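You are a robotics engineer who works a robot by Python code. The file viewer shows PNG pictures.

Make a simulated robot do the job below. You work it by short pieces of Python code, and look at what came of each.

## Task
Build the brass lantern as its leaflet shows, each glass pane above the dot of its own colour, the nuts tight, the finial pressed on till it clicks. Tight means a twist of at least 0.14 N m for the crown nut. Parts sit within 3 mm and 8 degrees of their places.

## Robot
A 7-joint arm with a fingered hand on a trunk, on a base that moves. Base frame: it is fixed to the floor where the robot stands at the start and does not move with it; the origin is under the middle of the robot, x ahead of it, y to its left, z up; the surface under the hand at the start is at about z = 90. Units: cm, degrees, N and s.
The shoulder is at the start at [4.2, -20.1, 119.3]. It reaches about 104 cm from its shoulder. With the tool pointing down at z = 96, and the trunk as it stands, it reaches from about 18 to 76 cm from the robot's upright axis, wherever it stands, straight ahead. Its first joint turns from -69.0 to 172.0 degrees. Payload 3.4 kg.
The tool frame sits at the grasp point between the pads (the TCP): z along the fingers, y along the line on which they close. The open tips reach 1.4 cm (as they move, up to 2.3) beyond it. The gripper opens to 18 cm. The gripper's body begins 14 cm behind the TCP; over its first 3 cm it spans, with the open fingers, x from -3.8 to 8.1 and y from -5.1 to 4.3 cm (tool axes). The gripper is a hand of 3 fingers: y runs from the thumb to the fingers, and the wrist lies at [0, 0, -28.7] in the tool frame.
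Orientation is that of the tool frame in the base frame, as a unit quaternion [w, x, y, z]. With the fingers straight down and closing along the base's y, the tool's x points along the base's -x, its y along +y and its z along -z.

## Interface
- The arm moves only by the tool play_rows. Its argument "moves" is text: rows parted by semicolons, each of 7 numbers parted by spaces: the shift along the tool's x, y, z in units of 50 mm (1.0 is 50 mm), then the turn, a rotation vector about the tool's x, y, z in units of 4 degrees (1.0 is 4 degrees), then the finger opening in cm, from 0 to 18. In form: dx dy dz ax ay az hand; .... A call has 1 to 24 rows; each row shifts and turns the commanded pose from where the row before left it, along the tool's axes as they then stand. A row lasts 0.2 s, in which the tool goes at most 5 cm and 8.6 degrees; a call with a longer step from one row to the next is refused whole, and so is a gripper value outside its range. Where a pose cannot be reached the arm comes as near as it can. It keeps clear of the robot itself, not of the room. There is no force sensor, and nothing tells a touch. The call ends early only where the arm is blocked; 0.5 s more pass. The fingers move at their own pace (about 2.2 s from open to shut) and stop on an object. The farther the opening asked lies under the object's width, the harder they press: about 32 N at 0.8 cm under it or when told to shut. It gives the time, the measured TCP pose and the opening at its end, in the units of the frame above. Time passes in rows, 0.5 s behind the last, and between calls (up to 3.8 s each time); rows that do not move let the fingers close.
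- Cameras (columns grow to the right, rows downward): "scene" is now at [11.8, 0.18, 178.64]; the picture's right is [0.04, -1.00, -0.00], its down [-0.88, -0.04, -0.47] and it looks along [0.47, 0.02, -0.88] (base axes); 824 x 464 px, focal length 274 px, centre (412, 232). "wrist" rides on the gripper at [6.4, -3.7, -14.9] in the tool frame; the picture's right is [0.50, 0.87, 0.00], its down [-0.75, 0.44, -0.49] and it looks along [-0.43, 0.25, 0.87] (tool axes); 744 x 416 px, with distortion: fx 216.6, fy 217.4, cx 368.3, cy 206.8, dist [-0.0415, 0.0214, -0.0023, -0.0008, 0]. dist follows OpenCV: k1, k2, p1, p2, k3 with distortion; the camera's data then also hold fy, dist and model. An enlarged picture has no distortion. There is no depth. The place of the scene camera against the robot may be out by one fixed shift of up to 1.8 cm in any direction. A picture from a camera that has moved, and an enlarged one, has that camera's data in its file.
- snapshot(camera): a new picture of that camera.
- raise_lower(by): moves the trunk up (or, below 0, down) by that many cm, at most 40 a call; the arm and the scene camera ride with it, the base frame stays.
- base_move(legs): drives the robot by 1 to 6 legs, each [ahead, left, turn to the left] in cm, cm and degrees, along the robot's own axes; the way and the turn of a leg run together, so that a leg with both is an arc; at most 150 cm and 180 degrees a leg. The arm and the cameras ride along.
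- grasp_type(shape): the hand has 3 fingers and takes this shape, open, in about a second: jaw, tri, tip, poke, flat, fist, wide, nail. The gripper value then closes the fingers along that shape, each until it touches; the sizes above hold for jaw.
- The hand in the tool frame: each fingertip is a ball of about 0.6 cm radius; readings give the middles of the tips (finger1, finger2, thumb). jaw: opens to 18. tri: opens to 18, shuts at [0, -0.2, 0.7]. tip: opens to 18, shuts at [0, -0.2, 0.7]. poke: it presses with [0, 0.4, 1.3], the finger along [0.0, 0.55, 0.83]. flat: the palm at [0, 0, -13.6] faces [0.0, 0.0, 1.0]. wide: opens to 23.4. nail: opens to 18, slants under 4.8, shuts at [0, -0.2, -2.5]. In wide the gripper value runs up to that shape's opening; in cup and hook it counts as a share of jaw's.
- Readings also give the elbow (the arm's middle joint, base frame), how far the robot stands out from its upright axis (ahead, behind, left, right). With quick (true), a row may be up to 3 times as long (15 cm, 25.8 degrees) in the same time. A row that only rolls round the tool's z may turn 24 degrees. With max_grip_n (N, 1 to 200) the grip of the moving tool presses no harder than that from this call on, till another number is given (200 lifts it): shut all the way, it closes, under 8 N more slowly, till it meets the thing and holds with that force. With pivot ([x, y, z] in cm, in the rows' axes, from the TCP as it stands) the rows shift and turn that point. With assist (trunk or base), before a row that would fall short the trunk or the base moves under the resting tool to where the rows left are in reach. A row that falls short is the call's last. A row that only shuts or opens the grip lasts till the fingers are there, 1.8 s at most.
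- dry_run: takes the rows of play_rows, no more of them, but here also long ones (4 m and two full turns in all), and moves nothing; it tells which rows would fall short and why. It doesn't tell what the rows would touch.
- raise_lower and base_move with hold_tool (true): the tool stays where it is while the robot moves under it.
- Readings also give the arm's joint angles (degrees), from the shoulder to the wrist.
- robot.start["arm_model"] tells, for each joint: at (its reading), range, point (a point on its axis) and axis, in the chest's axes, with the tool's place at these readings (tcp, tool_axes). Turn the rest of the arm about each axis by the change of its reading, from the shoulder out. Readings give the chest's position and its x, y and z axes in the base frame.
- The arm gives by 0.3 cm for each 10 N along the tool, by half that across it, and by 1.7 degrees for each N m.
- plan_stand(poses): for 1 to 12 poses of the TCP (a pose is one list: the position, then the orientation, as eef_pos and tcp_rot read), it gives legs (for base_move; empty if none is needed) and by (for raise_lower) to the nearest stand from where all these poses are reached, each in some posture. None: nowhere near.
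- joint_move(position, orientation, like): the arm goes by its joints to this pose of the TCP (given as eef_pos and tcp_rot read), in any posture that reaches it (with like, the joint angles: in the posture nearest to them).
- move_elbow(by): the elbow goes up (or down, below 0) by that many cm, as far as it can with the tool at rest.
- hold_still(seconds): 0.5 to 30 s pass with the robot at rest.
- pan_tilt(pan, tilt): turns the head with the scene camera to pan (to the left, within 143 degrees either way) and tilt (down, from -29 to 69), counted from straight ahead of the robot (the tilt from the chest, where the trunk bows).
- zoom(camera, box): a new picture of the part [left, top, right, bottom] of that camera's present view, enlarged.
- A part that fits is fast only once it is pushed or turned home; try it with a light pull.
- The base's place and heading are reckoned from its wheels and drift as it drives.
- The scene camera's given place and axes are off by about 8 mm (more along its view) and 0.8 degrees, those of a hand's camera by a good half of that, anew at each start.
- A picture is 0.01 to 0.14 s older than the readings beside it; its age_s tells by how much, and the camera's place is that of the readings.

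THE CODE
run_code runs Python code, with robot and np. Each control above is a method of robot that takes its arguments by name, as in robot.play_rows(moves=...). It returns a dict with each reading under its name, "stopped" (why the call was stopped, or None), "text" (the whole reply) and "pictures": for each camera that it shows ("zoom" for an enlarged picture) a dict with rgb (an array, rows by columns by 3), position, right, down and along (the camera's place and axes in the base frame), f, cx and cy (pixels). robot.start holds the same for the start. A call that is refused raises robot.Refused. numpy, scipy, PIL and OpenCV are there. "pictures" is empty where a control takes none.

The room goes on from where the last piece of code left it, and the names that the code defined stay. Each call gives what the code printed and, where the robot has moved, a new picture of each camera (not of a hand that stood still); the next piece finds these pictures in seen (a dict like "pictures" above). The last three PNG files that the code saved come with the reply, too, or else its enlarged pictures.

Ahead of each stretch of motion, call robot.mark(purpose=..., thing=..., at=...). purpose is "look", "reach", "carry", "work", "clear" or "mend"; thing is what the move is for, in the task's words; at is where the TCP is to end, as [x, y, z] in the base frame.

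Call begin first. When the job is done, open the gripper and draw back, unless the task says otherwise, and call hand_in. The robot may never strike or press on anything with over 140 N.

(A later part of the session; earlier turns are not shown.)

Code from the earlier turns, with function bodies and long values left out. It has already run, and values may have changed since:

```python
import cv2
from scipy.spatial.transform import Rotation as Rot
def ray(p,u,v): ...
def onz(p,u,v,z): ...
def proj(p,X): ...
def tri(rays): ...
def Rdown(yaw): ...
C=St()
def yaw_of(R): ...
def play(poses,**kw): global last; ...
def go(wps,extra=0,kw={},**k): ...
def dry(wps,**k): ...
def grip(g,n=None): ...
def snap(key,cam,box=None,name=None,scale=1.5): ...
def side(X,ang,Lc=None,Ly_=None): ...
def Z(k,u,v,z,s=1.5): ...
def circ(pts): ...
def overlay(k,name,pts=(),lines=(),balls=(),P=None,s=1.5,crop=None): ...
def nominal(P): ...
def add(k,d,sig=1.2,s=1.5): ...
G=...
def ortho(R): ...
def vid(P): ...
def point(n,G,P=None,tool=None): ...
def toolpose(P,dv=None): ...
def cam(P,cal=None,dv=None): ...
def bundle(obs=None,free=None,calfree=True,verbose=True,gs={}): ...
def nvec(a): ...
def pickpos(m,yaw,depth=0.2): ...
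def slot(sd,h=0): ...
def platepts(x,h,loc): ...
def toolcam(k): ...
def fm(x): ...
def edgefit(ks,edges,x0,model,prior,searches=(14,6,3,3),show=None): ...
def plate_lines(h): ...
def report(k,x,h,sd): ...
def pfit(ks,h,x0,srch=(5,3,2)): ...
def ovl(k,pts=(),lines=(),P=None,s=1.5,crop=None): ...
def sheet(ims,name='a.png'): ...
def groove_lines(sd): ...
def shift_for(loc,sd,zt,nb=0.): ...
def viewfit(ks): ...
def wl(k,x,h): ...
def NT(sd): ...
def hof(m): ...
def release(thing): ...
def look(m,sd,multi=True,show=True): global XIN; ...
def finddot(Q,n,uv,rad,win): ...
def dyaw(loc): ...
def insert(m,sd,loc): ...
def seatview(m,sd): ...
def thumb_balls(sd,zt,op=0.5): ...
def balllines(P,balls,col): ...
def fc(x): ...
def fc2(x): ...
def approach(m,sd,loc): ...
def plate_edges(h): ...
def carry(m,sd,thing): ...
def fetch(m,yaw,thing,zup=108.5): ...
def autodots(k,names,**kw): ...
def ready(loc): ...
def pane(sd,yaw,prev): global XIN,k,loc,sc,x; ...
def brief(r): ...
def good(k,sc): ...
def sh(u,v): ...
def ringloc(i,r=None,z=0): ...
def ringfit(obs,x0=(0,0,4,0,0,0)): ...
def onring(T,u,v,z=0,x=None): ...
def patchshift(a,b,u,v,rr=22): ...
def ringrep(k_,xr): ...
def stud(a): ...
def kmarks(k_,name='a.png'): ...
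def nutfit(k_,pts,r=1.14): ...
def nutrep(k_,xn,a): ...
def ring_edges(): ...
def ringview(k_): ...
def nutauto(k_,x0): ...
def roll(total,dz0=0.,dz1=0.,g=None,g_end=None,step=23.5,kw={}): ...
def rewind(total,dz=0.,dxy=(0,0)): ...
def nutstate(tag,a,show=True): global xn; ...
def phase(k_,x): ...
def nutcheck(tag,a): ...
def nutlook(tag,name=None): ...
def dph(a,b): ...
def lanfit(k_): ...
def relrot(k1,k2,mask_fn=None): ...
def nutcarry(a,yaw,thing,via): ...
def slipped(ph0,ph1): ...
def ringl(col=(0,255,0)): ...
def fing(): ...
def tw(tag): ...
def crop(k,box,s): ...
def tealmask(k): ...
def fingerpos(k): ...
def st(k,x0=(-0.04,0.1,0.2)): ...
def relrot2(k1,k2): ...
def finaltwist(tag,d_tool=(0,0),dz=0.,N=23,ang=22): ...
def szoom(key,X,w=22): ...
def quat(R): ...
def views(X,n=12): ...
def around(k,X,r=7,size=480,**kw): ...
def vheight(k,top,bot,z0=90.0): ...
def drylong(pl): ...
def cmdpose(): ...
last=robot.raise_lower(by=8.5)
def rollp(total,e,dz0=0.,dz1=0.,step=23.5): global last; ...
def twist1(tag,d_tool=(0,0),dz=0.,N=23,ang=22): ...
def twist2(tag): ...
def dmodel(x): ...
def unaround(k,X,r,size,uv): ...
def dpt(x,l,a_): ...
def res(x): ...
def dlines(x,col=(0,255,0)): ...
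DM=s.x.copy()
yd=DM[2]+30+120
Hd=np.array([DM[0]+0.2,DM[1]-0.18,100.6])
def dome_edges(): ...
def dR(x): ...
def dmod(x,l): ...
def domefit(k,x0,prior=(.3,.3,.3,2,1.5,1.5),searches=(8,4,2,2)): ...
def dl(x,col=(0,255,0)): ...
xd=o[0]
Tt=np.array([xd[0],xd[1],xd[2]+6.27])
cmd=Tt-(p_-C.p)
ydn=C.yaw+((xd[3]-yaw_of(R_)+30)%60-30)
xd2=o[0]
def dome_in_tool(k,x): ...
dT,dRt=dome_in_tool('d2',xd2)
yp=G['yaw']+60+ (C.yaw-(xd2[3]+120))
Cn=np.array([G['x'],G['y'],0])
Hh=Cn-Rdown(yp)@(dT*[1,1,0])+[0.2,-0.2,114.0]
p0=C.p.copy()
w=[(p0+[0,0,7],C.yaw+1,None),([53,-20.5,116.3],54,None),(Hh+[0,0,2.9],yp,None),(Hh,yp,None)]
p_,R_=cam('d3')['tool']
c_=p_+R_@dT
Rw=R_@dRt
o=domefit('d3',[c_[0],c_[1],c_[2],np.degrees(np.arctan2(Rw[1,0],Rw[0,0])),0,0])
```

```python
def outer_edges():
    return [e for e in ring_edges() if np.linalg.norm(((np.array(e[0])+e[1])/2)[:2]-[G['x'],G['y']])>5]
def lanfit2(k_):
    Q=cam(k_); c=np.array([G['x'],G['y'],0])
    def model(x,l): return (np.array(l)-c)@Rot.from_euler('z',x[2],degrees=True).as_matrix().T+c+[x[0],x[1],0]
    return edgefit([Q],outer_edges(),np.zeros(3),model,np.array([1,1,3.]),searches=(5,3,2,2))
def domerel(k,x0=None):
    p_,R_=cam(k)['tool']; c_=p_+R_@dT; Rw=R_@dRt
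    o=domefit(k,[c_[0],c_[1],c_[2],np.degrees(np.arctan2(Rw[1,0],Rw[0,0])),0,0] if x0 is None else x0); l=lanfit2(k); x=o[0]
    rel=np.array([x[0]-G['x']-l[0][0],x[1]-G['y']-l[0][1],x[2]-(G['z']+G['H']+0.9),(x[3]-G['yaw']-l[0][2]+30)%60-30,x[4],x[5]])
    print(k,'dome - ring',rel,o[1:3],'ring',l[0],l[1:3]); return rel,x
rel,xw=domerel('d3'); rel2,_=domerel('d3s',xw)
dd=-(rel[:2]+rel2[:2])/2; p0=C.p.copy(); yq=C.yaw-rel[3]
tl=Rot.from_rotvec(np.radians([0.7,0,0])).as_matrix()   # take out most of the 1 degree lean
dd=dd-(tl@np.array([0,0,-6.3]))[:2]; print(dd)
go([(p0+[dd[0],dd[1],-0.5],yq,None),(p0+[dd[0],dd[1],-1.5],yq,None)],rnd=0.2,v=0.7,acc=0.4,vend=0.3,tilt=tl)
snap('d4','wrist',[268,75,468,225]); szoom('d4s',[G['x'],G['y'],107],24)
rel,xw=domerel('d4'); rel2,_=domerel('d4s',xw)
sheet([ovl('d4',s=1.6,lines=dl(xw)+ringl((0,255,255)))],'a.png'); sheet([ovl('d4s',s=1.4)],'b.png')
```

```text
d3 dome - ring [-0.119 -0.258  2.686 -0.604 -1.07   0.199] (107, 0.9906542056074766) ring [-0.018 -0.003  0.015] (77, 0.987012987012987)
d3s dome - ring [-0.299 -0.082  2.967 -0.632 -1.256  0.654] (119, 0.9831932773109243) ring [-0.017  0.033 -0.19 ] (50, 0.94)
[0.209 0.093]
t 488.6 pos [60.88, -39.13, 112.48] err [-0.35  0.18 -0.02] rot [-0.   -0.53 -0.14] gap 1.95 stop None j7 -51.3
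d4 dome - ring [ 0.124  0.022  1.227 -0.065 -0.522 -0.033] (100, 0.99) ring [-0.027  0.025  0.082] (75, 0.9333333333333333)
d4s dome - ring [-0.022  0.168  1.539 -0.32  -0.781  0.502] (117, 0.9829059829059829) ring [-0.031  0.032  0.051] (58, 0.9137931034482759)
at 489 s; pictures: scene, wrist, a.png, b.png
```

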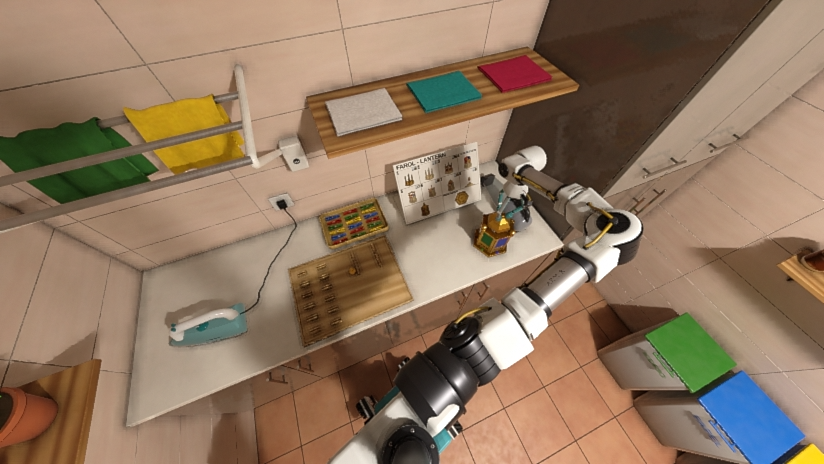

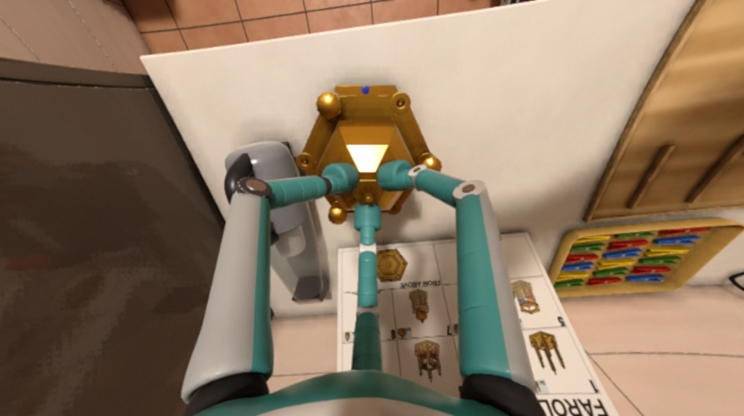

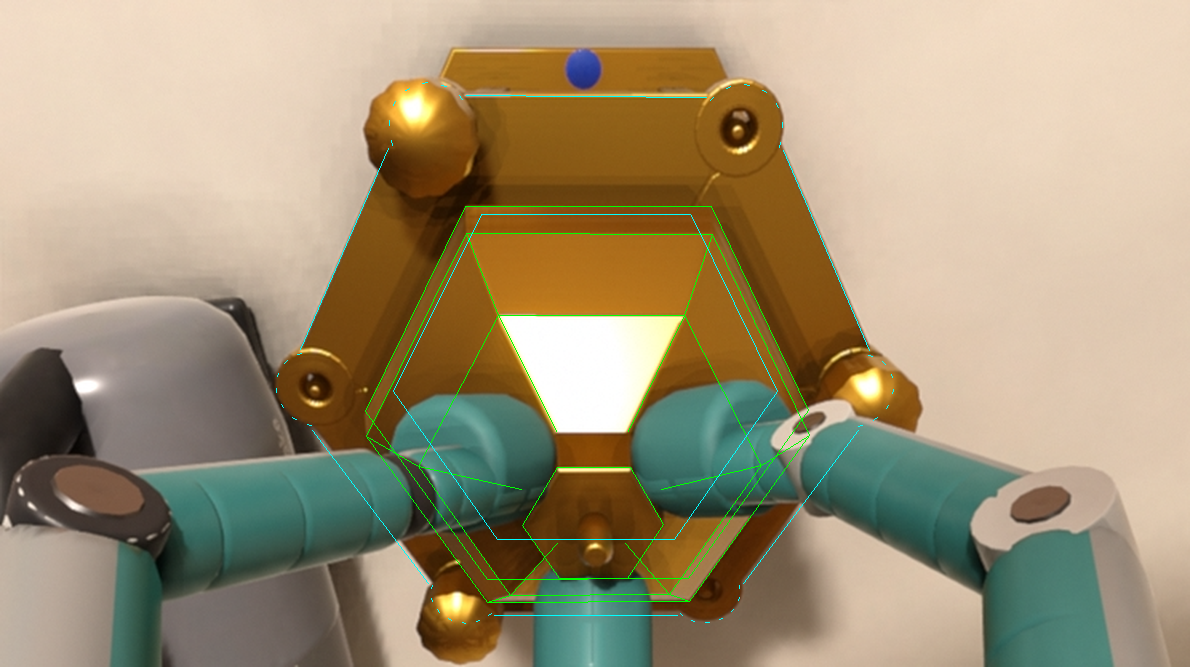

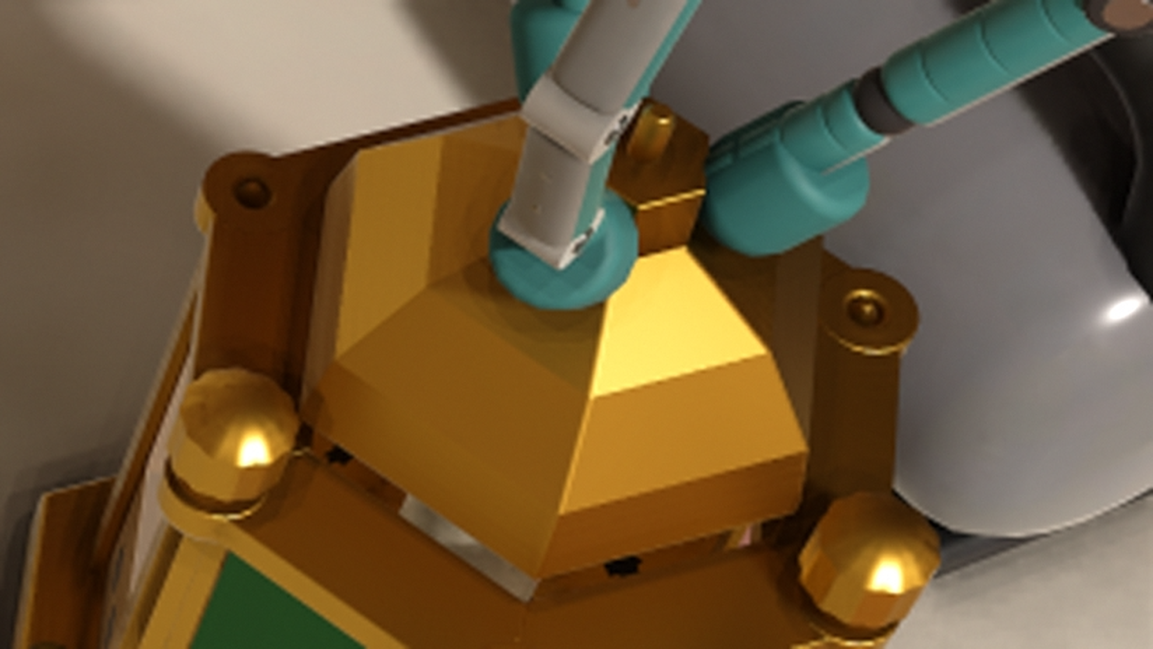

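```python
p0=C.p.copy(); tl=C.R@Rdown(C.yaw).T
go([(p0+[-0.09,-0.04,-0.2],C.yaw+0.1,None),(p0+[-0.09,-0.04,-1.38],C.yaw+0.1,None)],rnd=0.05,v=0.45,acc=0.25,vend=0.2,tilt=tl)
snap('d5','wrist',[268,75,468,225]); szoom('d5s',[G['x'],G['y'],107],24)
rel,xw=domerel('d5'); rel2,_=domerel('d5s',xw); print(dome_in_tool('d5',xw)[0])
sheet([ovl('d5',s=1.6)],'a.png'); sheet([ovl('d5s',s=1.4)],'b.png')
```

```text
t 490.2 pos [60.85, -39.12, 111.2] err [-0.29  0.23  0.08] rot [-0.06 -0.27 -0.24] gap 1.97 stop None j7 -51.2
d5 dome - ring [ 0.1    0.026  0.186  0.329  0.066 -0.656] (103, 0.9805825242718447) ring [ 0.02   0.082 -0.048] (72, 0.9583333333333334)
d5s dome - ring [ 0.023  0.061  0.198 -0.103 -0.393 -0.402] (113, 0.9823008849557522) ring [-0.029  0.041  0.029] (60, 0.9333333333333333)
[-0.078 -0.031  6.238]
at 490 s; pictures: scene, wrist, a.png, b.png
```

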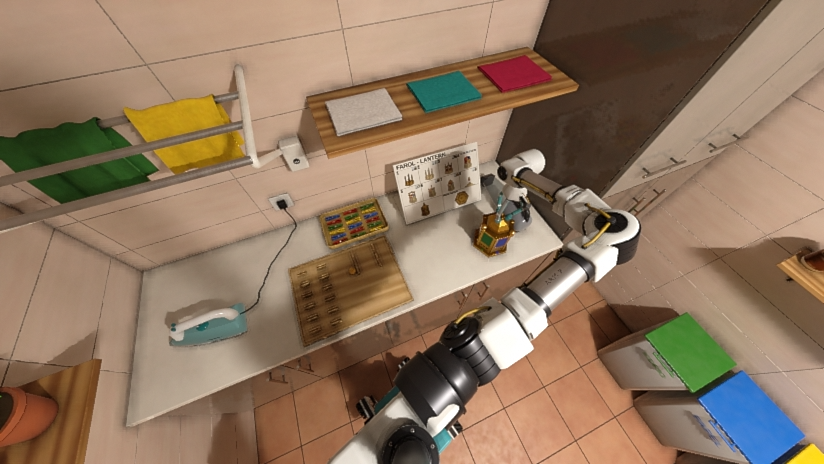

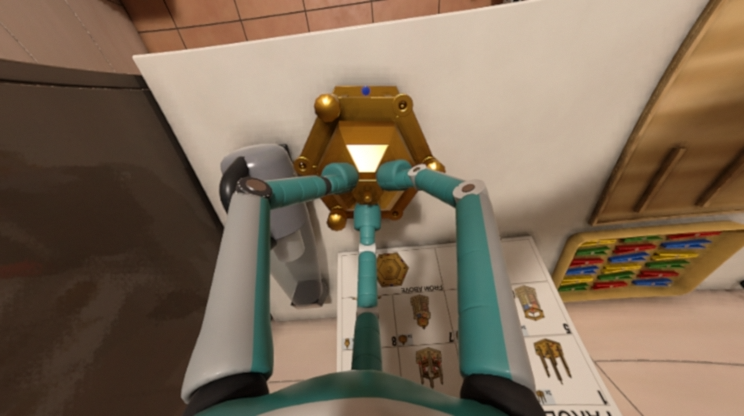

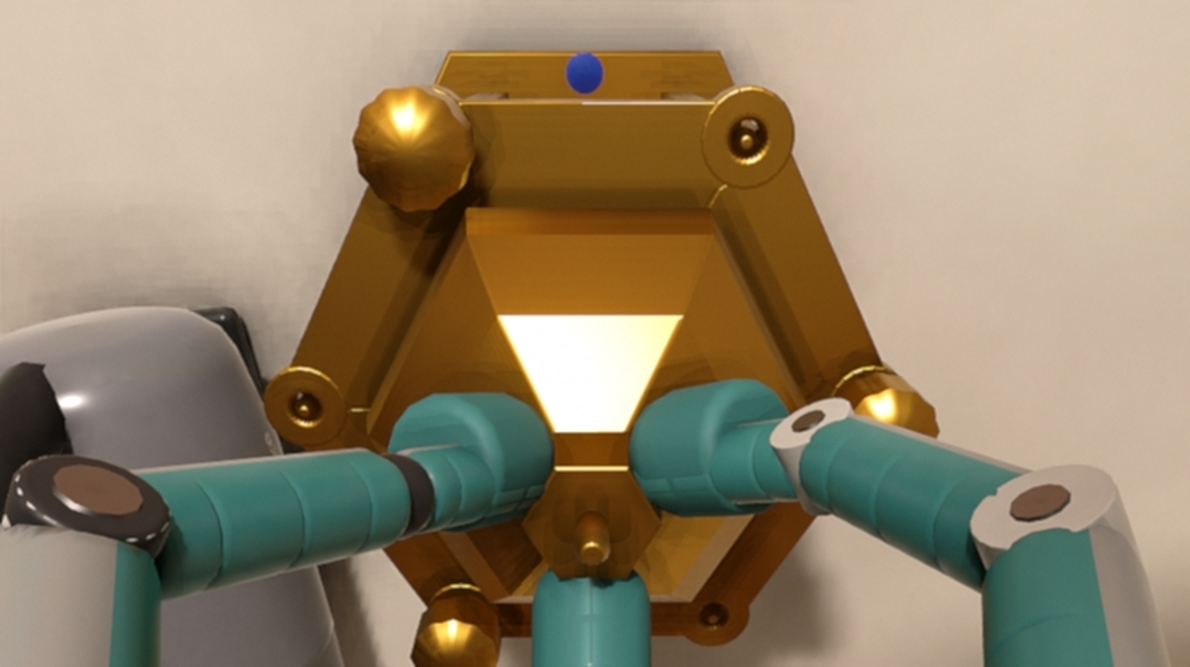

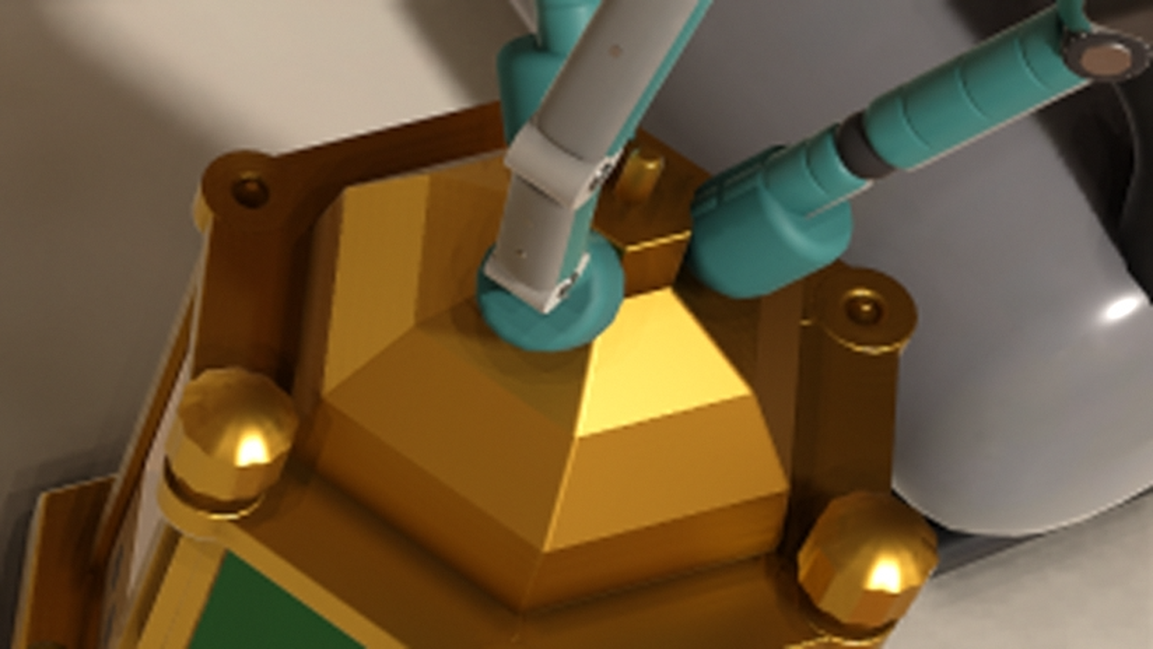

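```python
XF=[61.1,25.6,93]
vs=views(XF,10); print([(c[0],c[1],c[3]) for c in vs])
szoom('Sfin2',XF,12)
sheet([around(c[1],XF,4,size=420) for c in vs[:3]],'a.png'); sheet([around(c[1],XF,4,size=420) for c in vs[3:6]],'b.png'); sheet([ovl('Sfin2',s=1.3)],'c.png')
```

```text
[(17.1, 'c1w', array([ 36.,  24., 121.])), (15.3, 'V1p', array([ 36.,  49., 115.])), (11.8, 'v4_at', array([ 51.,  51., 110.])), (11.4, 'v3_at', array([ 46.,  51., 110.])), (10.4, 'ringA', array([ 73., -35., 128.])), (8.2, 'ringB', array([ 73., -35., 119.])), (5.8, 'c1full', array([ 36.,  24., 121.])), (5.2, 'V1full', array([ 36.,  49., 115.])), (4.6, 'd1f', array([ 43., -11., 116.])), (3.0, 'v1g', array([ 60., -46., 122.]))]
at 490 s; pictures: a.png, b.png, c.png
```

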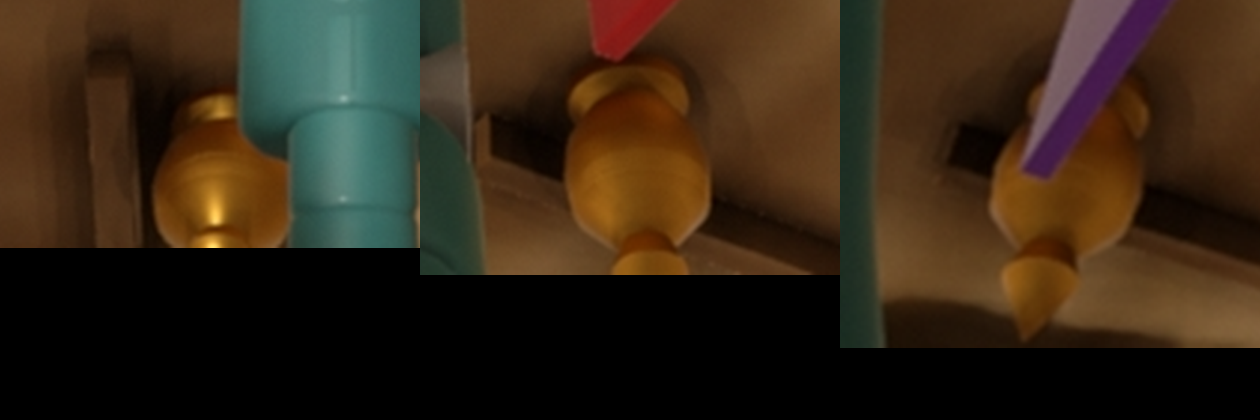

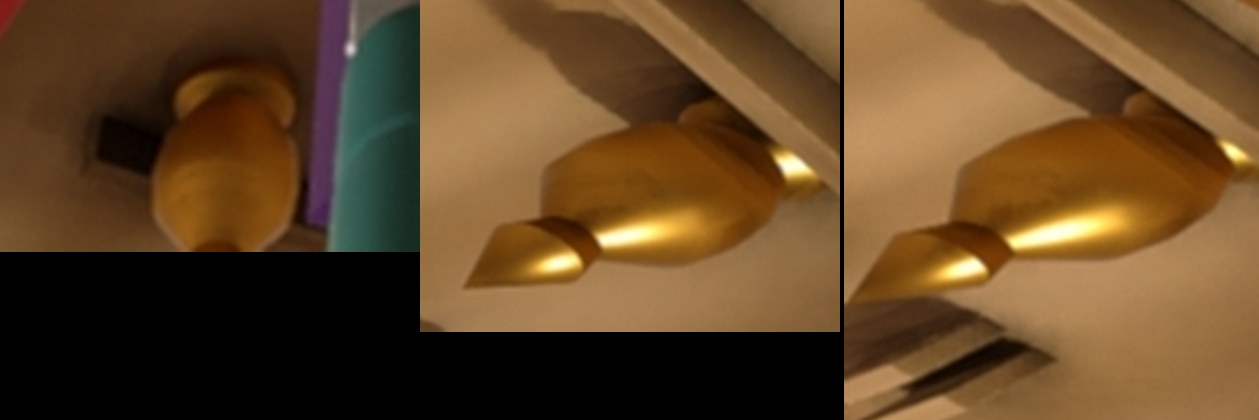

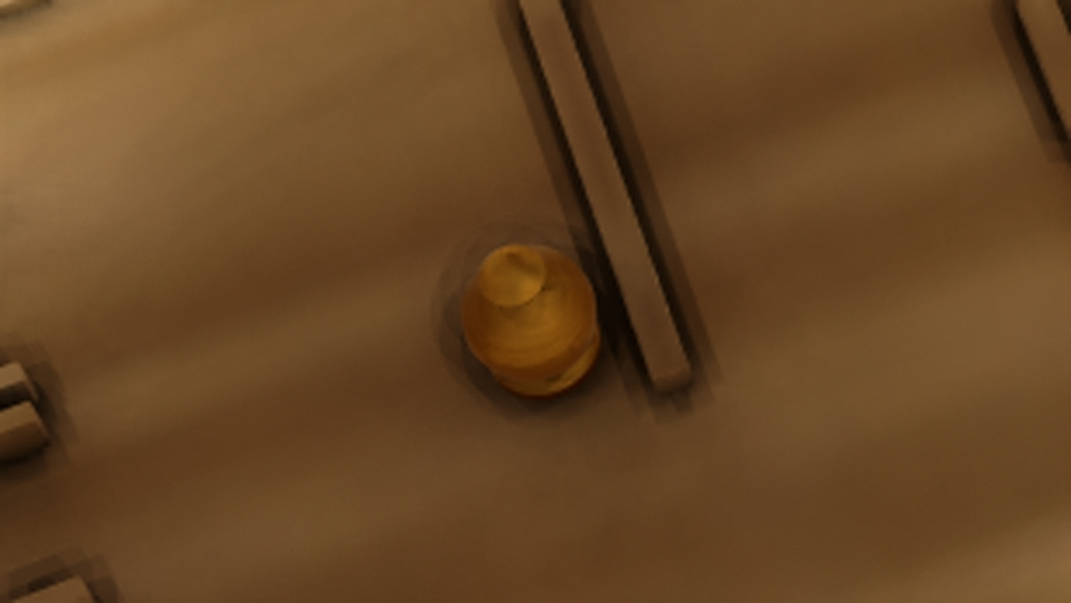

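```python
tips=[('v4_at',(1027-840,339)),('ringA',(467-420,288)),('ringB',(846-840,305))]
R_=[ray(cam(k),*unaround(k,XF,4,420,uv)) for k,uv in tips]+[ray(cam('Sfin'),584/1.5,275/1.5)]
FT,e_=tri(R_); print(FT,e_)
print(onz(cam('Sfin'),610/1.5,346/1.5,92.75), onz(cam('Sfin2'),530/1.3,311/1.3,92.75))
prof=[(0,1.2),(0.4,1.2),(0.75,0.72),(1.1,0.95),(1.7,1.3),(2.2,1.33),(2.8,0.95),(3.15,0.42),(3.6,0.65),(4.55,0.0)]
def flines(c,prof,z0=90.8,col=(0,255,0),Rm=np.eye(3)): return [([np.array([c[0],c[1],z0])+Rm@(np.array([0,0,h])+r*nvec(t)) for t in range(0,361,15)],col) for h,r in prof]
FC=FT[:2].copy()
sheet([around(k,XF,3.5,size=480,lines=flines(FC,prof)) for k in ('V1p','v4_at','v3_at')],'a.png'); sheet([around(k,XF,3.8,size=480,lines=flines(FC,prof)) for k in ('ringA','Sfin','c1w')],'b.png')
```

```text
[61.125 25.707 95.368] [0.16, 0.05, 0.03, 0.11]
[60.996 25.73  92.75 ] [61.071 25.738 92.75 ]
at 490 s; pictures: a.png, b.png
```

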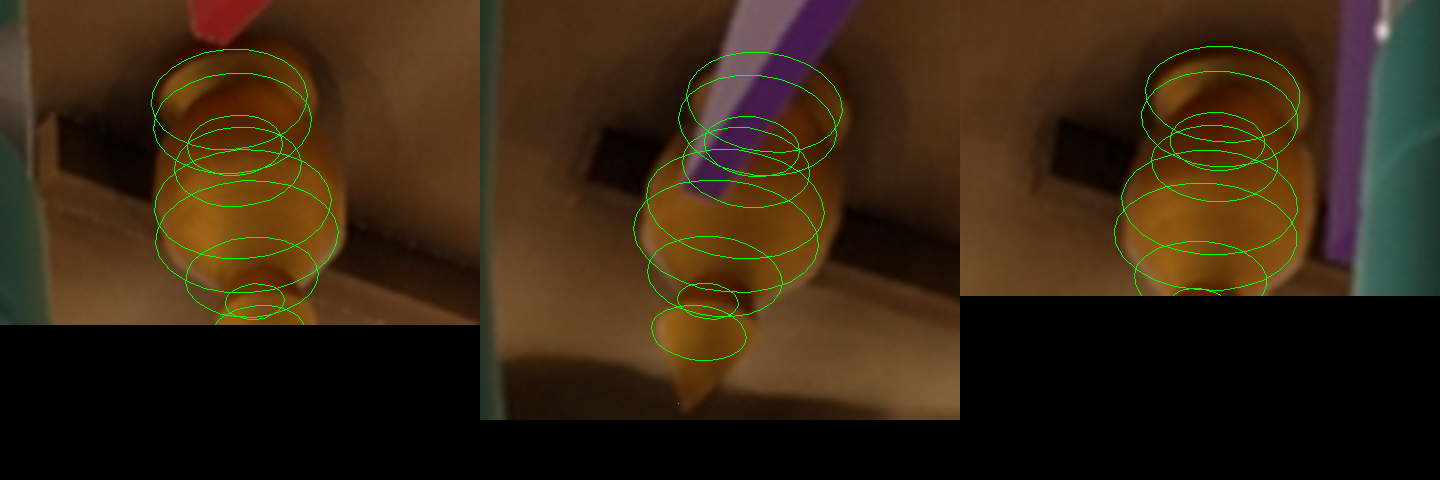

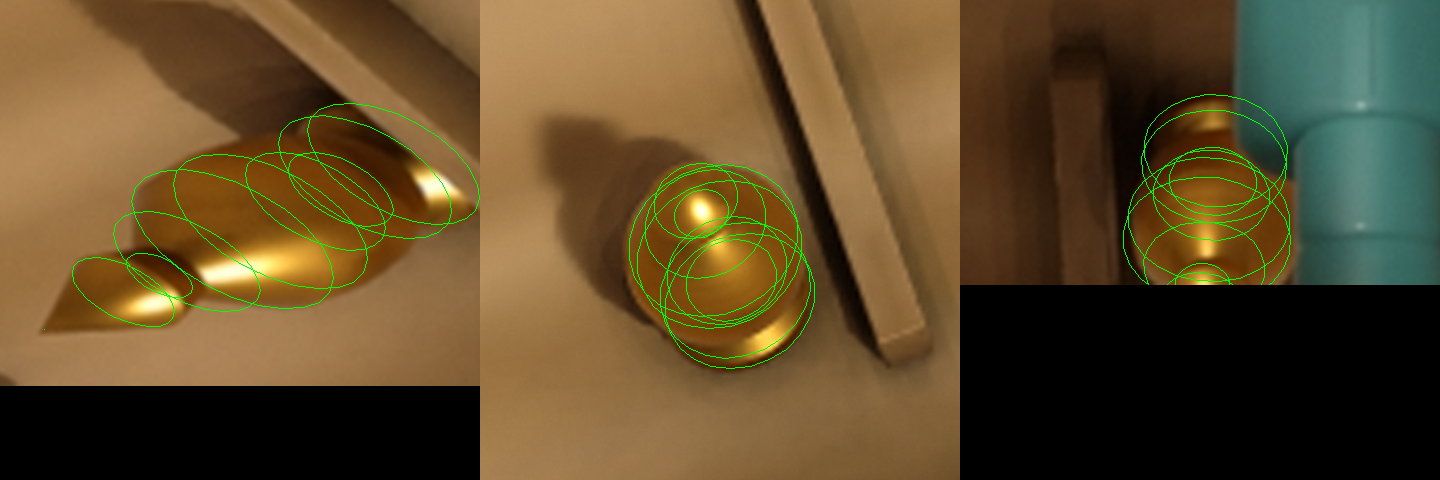

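```python
Qf=cam('Sfin'); B1,T1=vheight('Sfin',(762/1.5,431/1.5),(771/1.5,451/1.5),90.8); B2,T2=vheight('Sfin',(803/1.5,412/1.5),(811/1.5,433/1.5),90.8); print(B1,T1,B2,T2)
F1=onz(Qf,612/1.5,0,T1[2]); tb=(F1-T1)/np.linalg.norm(F1-T1); nb=np.array([-tb[1],tb[0],0]); FC=np.array([61.03,25.74]); print(tb,nb,np.degrees(np.arctan2(nb[1],nb[0])),'finial from batten face',(FC-T1[:2])@nb[:2],'along',(FC-T1[:2])@tb[:2])
C.g=0
def drylong(pl,g=4.5):
    p=C.p.copy(); R=C.R.copy(); rows=[]
    for X,yw in pl:
        R2=Rdown(yw); d=R.T@(np.array(X)-p)/5; a=np.degrees(Rot.from_matrix(R.T@R2).as_rotvec())/4
        rows.append(' '.join('%.4f'%v for v in np.r_[d,a])+' %.1f'%g); p=np.array(X,float); R=R2
    print(robot.dry_run(moves='; '.join(rows))['text'])
drylong([(C.p+[0,0,4],C.yaw),([59,-20,113],55),([59,15,102],42),([61,25.7,99],39),([61,25.7,93.3],39)])
```

```text
[59.347 23.546 90.8  ] [59.345 23.557 91.616] [59.514 22.829 90.8  ] [59.515 22.823 91.637]
[0.988 0.154 0.   ] [-0.154  0.988  0.   ] 98.84357885508943 finial from batten face 1.8979559744146148 along 2.0008914089343315
every row is in reach
fingertips at the last pose, as now bent (base frame): [[60.7, 27.3, 92.7], [62.4, 25.4, 92.7], [59.8, 25.1, 92.8]]
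at 490 s; pictures: scene, wrist
```

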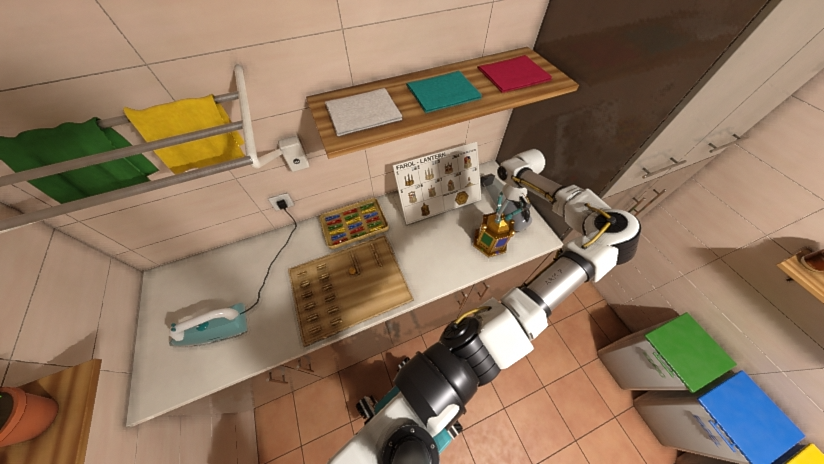

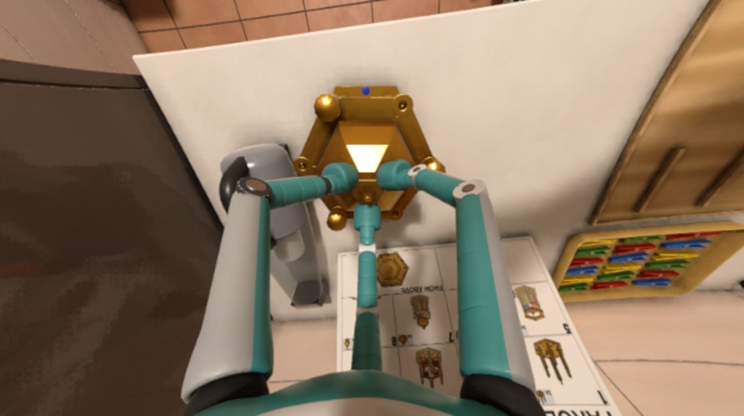

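```python
robot.mark(purpose='clear',thing='dome',at=[float(x) for x in C.p+[0,0,4]])
grip(4.2)
snap('d6','wrist',[268,75,468,225]); szoom('d6s',[G['x'],G['y'],107],24)
rel,xw=domerel('d6'); rel2,xs=domerel('d6s',xw); XD=xw.copy()
sheet([ovl('d6',s=1.0),ovl('d6s',s=0.9)],'a.png')
if abs(rel[2])<0.3 and max(abs(rel[4]),abs(rel[5]))<1.2:
    Hf=np.array([FC[0]+0.1,FC[1]-0.25,98.6])
    robot.mark(purpose='reach',thing='finial',at=[float(FC[0]),float(FC[1]),93.4])
    p0=C.p.copy()
    w=[(p0+[0,0,4.6],None,4.4),([59.5,-22,114.5],None,4.6),(Hf+[-0.3,-2.5,3.6],None,4.6),(Hf,None,4.6)]
    go(w,rnd=[2,10,2.5],v=4.9,acc=1.4,vend=0.9)
    snap('f1','wrist',[328,125,408,205]); szoom('f1s',[FC[0],FC[1],94],16)
    sheet([ovl('f1',s=1.5,lines=flines(FC,[(0,1.2),(1.85,1.4),(3.45,0.65),(4.55,0.02)]))],'b.png'); sheet([ovl('f1s',s=1.2)],'c.png')
```

```text
t 491.4 pos [60.94, -39.2, 111.1] err [-0.2   0.15 -0.02] rot [ 0.02 -0.41 -0.24] gap 4.35 stop None j7 -51.2
d6 dome - ring [ 0.083  0.035  0.16   0.537  0.141 -0.557] (121, 0.9752066115702479) ring [ 0.052  0.025 -0.217] (72, 0.9722222222222222)
d6s dome - ring [-0.011  0.096  0.271  0.13  -0.255 -0.205] (124, 0.9758064516129032) ring [-0.04   0.035 -0.257] (58, 0.896551724137931)
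t 495.6 pos [61.0, 25.72, 98.64] err [-0.13  0.23  0.04] rot [ 0.17 -0.28 -0.24] gap 4.7 stop None j7 18.7
at 496 s; pictures: scene, wrist, a.png, b.png, c.png
```

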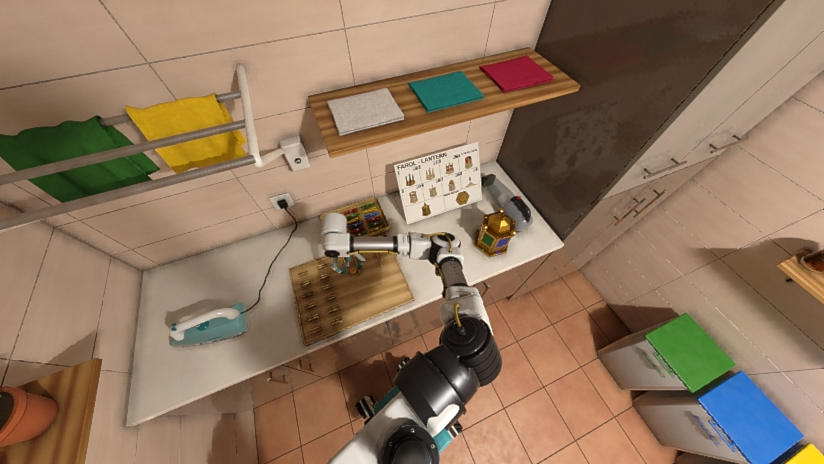

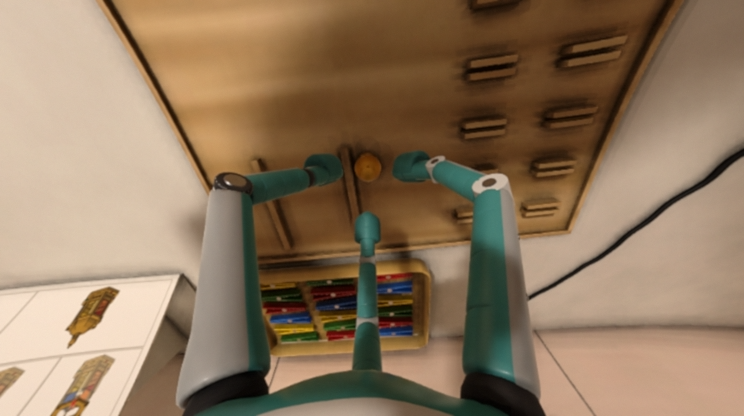

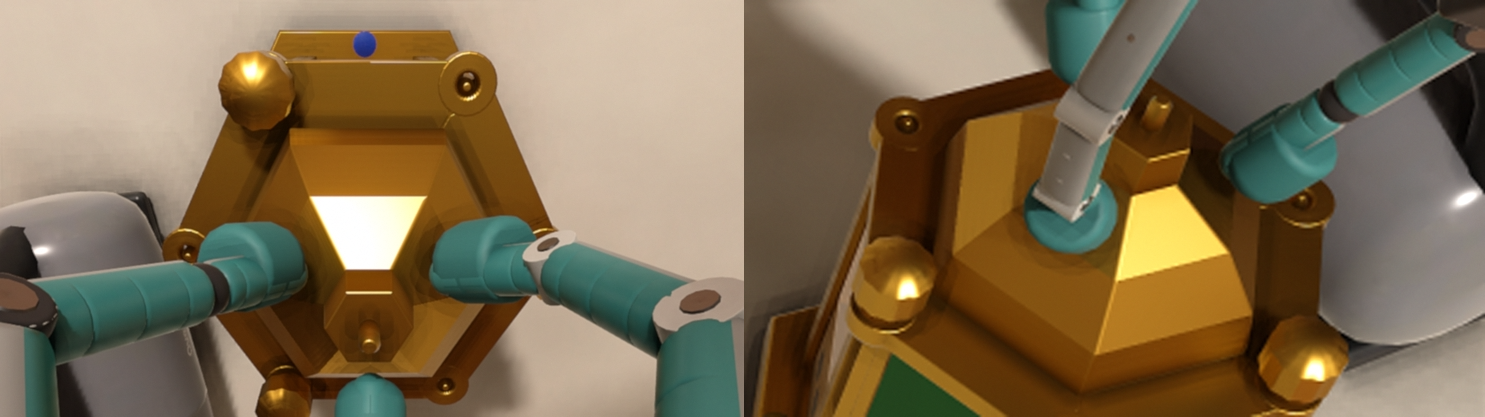

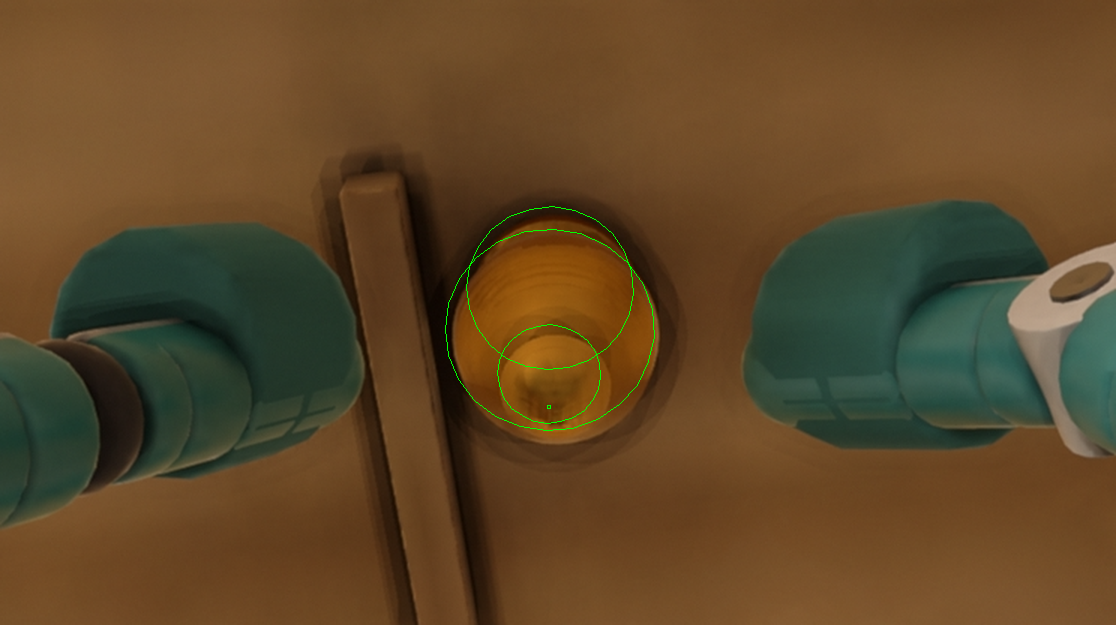

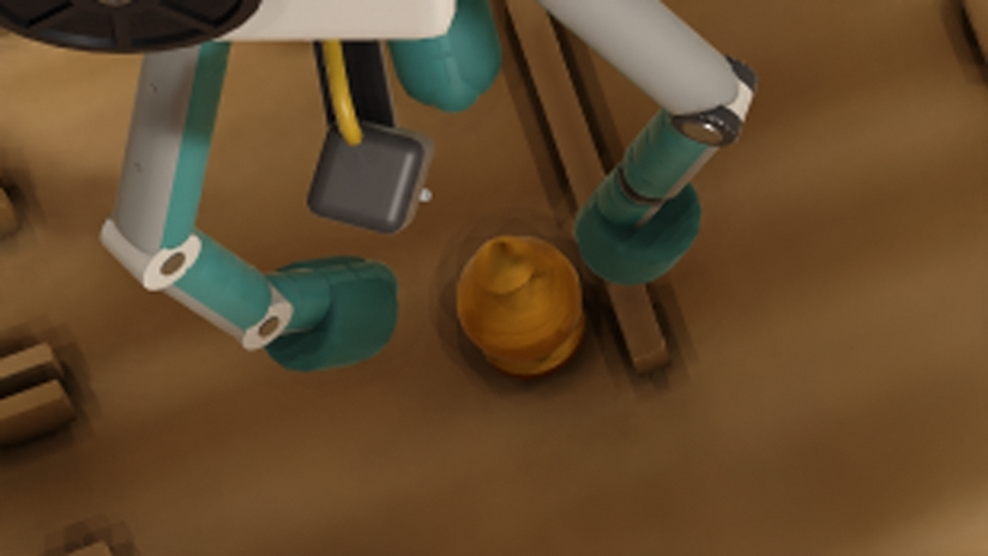

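```python
Q=cam('f1'); Fw=onz(Q,556/1.5,341/1.5,92.55); Fw2=onz(Q,555/1.5,386/1.5,94.25); p_,R_=Q['tool']; print(Fw,Fw2,p_-C.p, onz(Q,552/1.5,418/1.5,95.35))
Tt=np.array([Fw[0],Fw[1],93.42]); cmd=Tt-(p_-C.p); print(cmd)
go([(np.array([cmd[0],cmd[1],96.6]),None,4.5),(cmd,None,4.2)],rnd=0.6,v=2.0,acc=1.0,vend=0.5)
snap('f2','wrist',[328,140,408,215]); szoom('f2s',[FC[0],FC[1],94],16)
FP=[(0,1.2),(1.75,1.4),(3.45,0.68),(4.55,0.02)]
def finl(x,col=(0,255,0),Rm=np.eye(3)): # x: foot centre in the tool frame
    return [([np.array(x)+Rm@(np.array([0,0,-h])+r*nvec(t)) for t in range(0,361,12)],col) for h,r in FP]
sheet([ovl('f2',P=toolcam('f2'),s=1.5,lines=finl([0,0,2.62]))],'a.png')
```

```text
[61.175 25.83  92.55 ] [61.176 25.817 94.25 ] [-0.092  0.303  0.02 ] [61.17  25.782 95.35 ]
[61.267 25.527 93.4  ]
t 497.8 pos [61.29, 25.74, 93.64] err [0.02 0.21 0.24] rot [ 0.17 -0.28 -0.24] gap 4.2 stop None j7 16.5
at 498 s; pictures: scene, wrist, a.png
```

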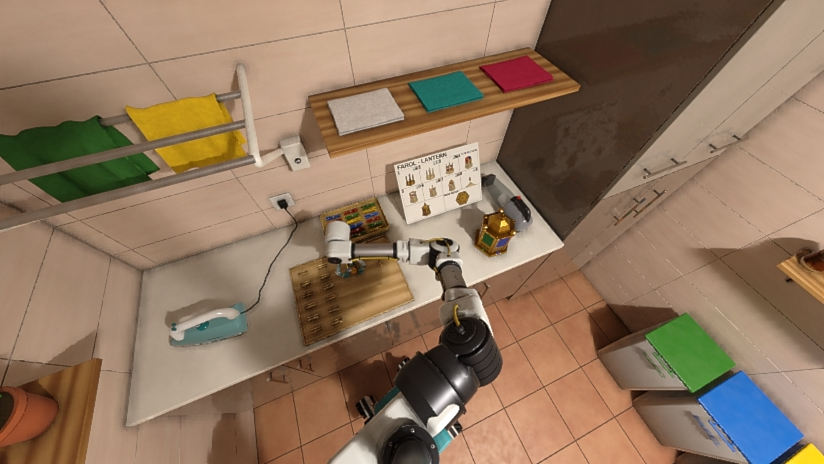

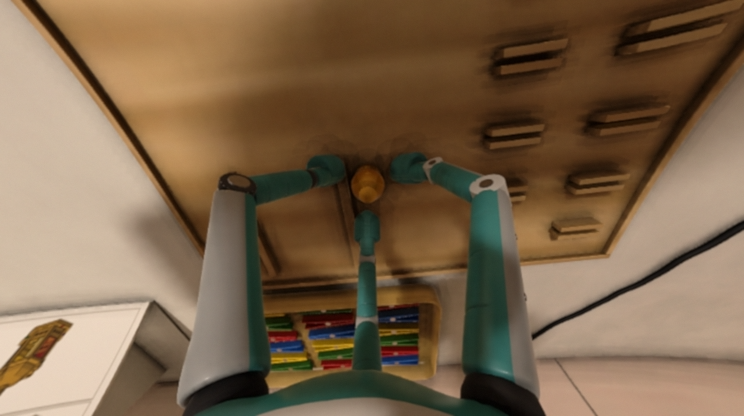

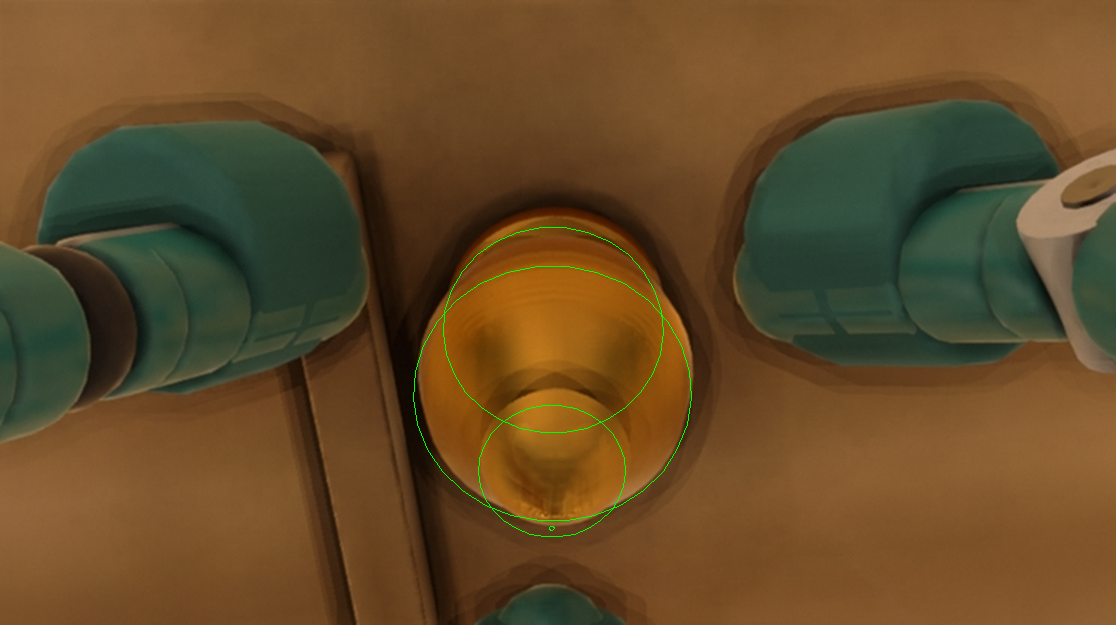

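```python
p=C.p+[-0.1,0.03,-0.18]
play([(p,C.R,3.6),(p,C.R,3.3),(p,C.R,0)],max_grip_n=22)
snap('f3','wrist',[328,140,408,215]); print(last['fingertips'])
sheet([ovl('f3',P=toolcam('f3'),s=1.5,lines=finl([0,0,2.65]))],'a.png')
```

```text
t 499.3 pos [61.02, 25.67, 93.31] err [-0.15  0.11  0.09] rot [ 0.17 -0.28 -0.24] gap 2.71 stop None j7 16.6
[[1.31, 0.92, 0.62], [-1.5, 0.8, 0.65], [-0.04, -1.62, 0.49]]
at 499 s; pictures: scene, wrist, a.png
```

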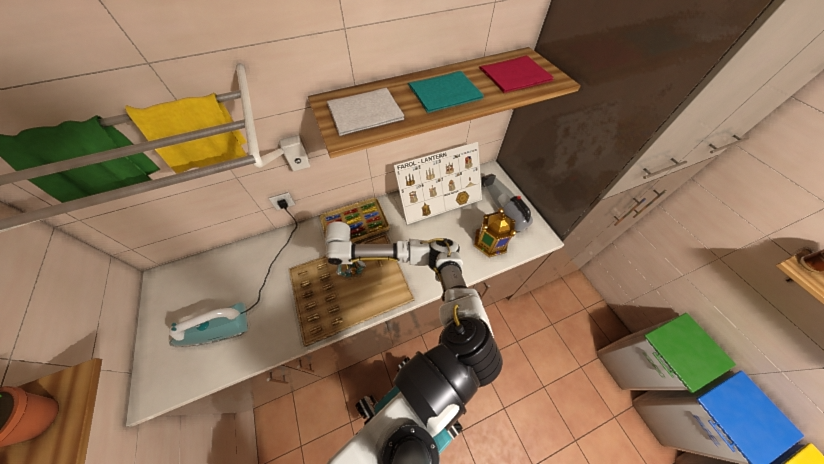

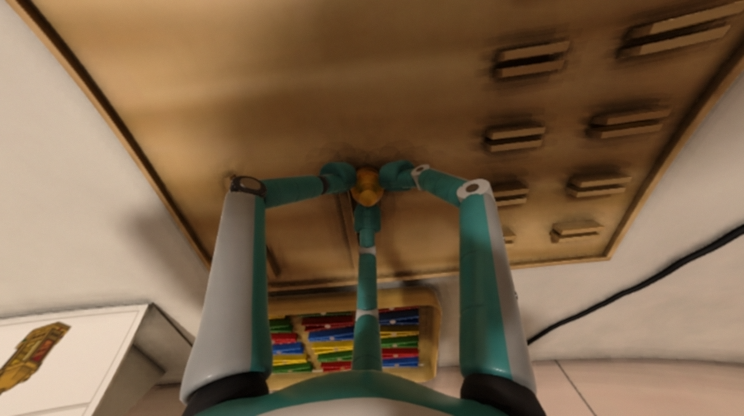

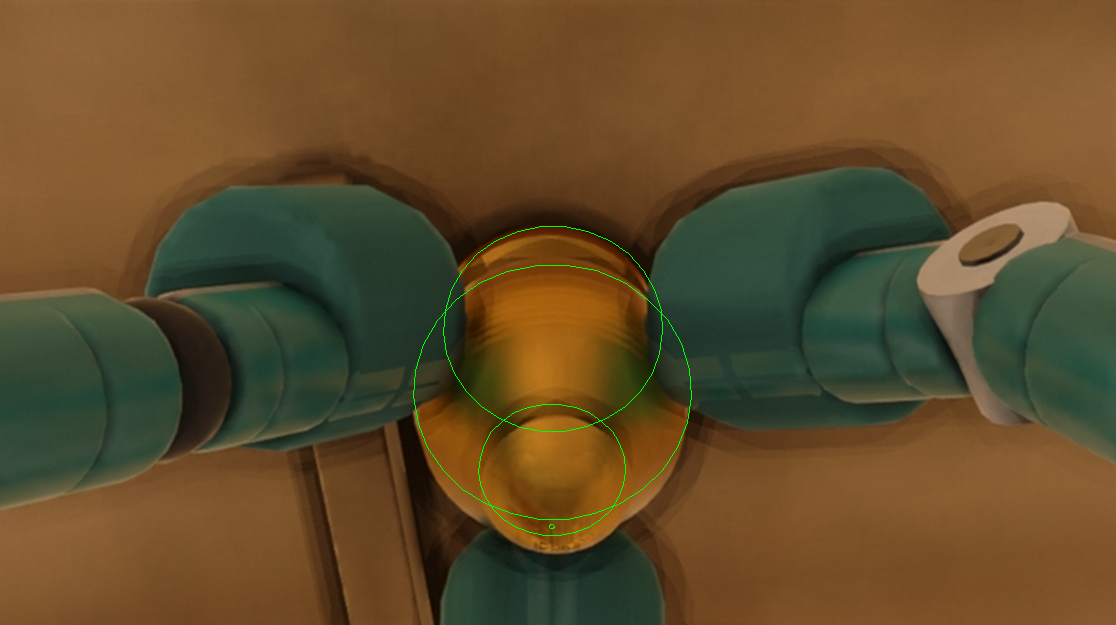

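```python
Hp=np.array([G['x']+0.04+0.28,G['y']+0.05-0.08,115.65])
robot.mark(purpose='carry',thing='finial',at=[float(Hp[0]),float(Hp[1]),113.9])
p0=C.p.copy()
w=[(p0+[0,0,6],None,None),([59.5,-18,117.0],None,None),(Hp+[0,0,2.6],None,None),(Hp,None,None)]
dry(w,rnd=[3.5,9,1.6],v=4.9,acc=1.3,vend=0.6)
go(w,rnd=[3.5,9,1.6],v=4.9,acc=1.3,vend=0.6)
snap('f4','wrist',[328,140,408,215]); snap('f4w','wrist',[278,85,458,215]); szoom('f4s',[G['x'],G['y'],113],12); szoom('f4sw',[G['x'],G['y'],109],24)
o=domefit('f4w',XD); print(o,XD)
sheet([ovl('f4',P=toolcam('f4'),s=1.5,lines=finl([0,0,2.65]))],'a.png'); sheet([ovl('f4s',s=1.4)],'b.png'); sheet([ovl('f4w',s=1.4,lines=dl(o[0]))],'c.png')
```

```text
21 rows
every row is in reach
fingertips at the last pose, as now bent (base frame): [[60.2, -37.6, 115.0], [62.5, -39.0, 115.0], [60.1, -40.5, 115.1]]
t 504.5 pos [60.87, -38.99, 115.48] err [-0.32  0.25 -0.17] rot [-0.03 -0.11 -0.1 ] gap 2.7 stop None j7 -49.3
(array([ 60.905, -39.142, 105.256, -58.087,   0.131,  -1.076]), 103, 0.9902912621359223, 0.45692470876760466) [ 61.002 -39.149 105.077 -58.043   0.141  -0.557]
at 505 s; pictures: scene, wrist, a.png, b.png, c.png
```

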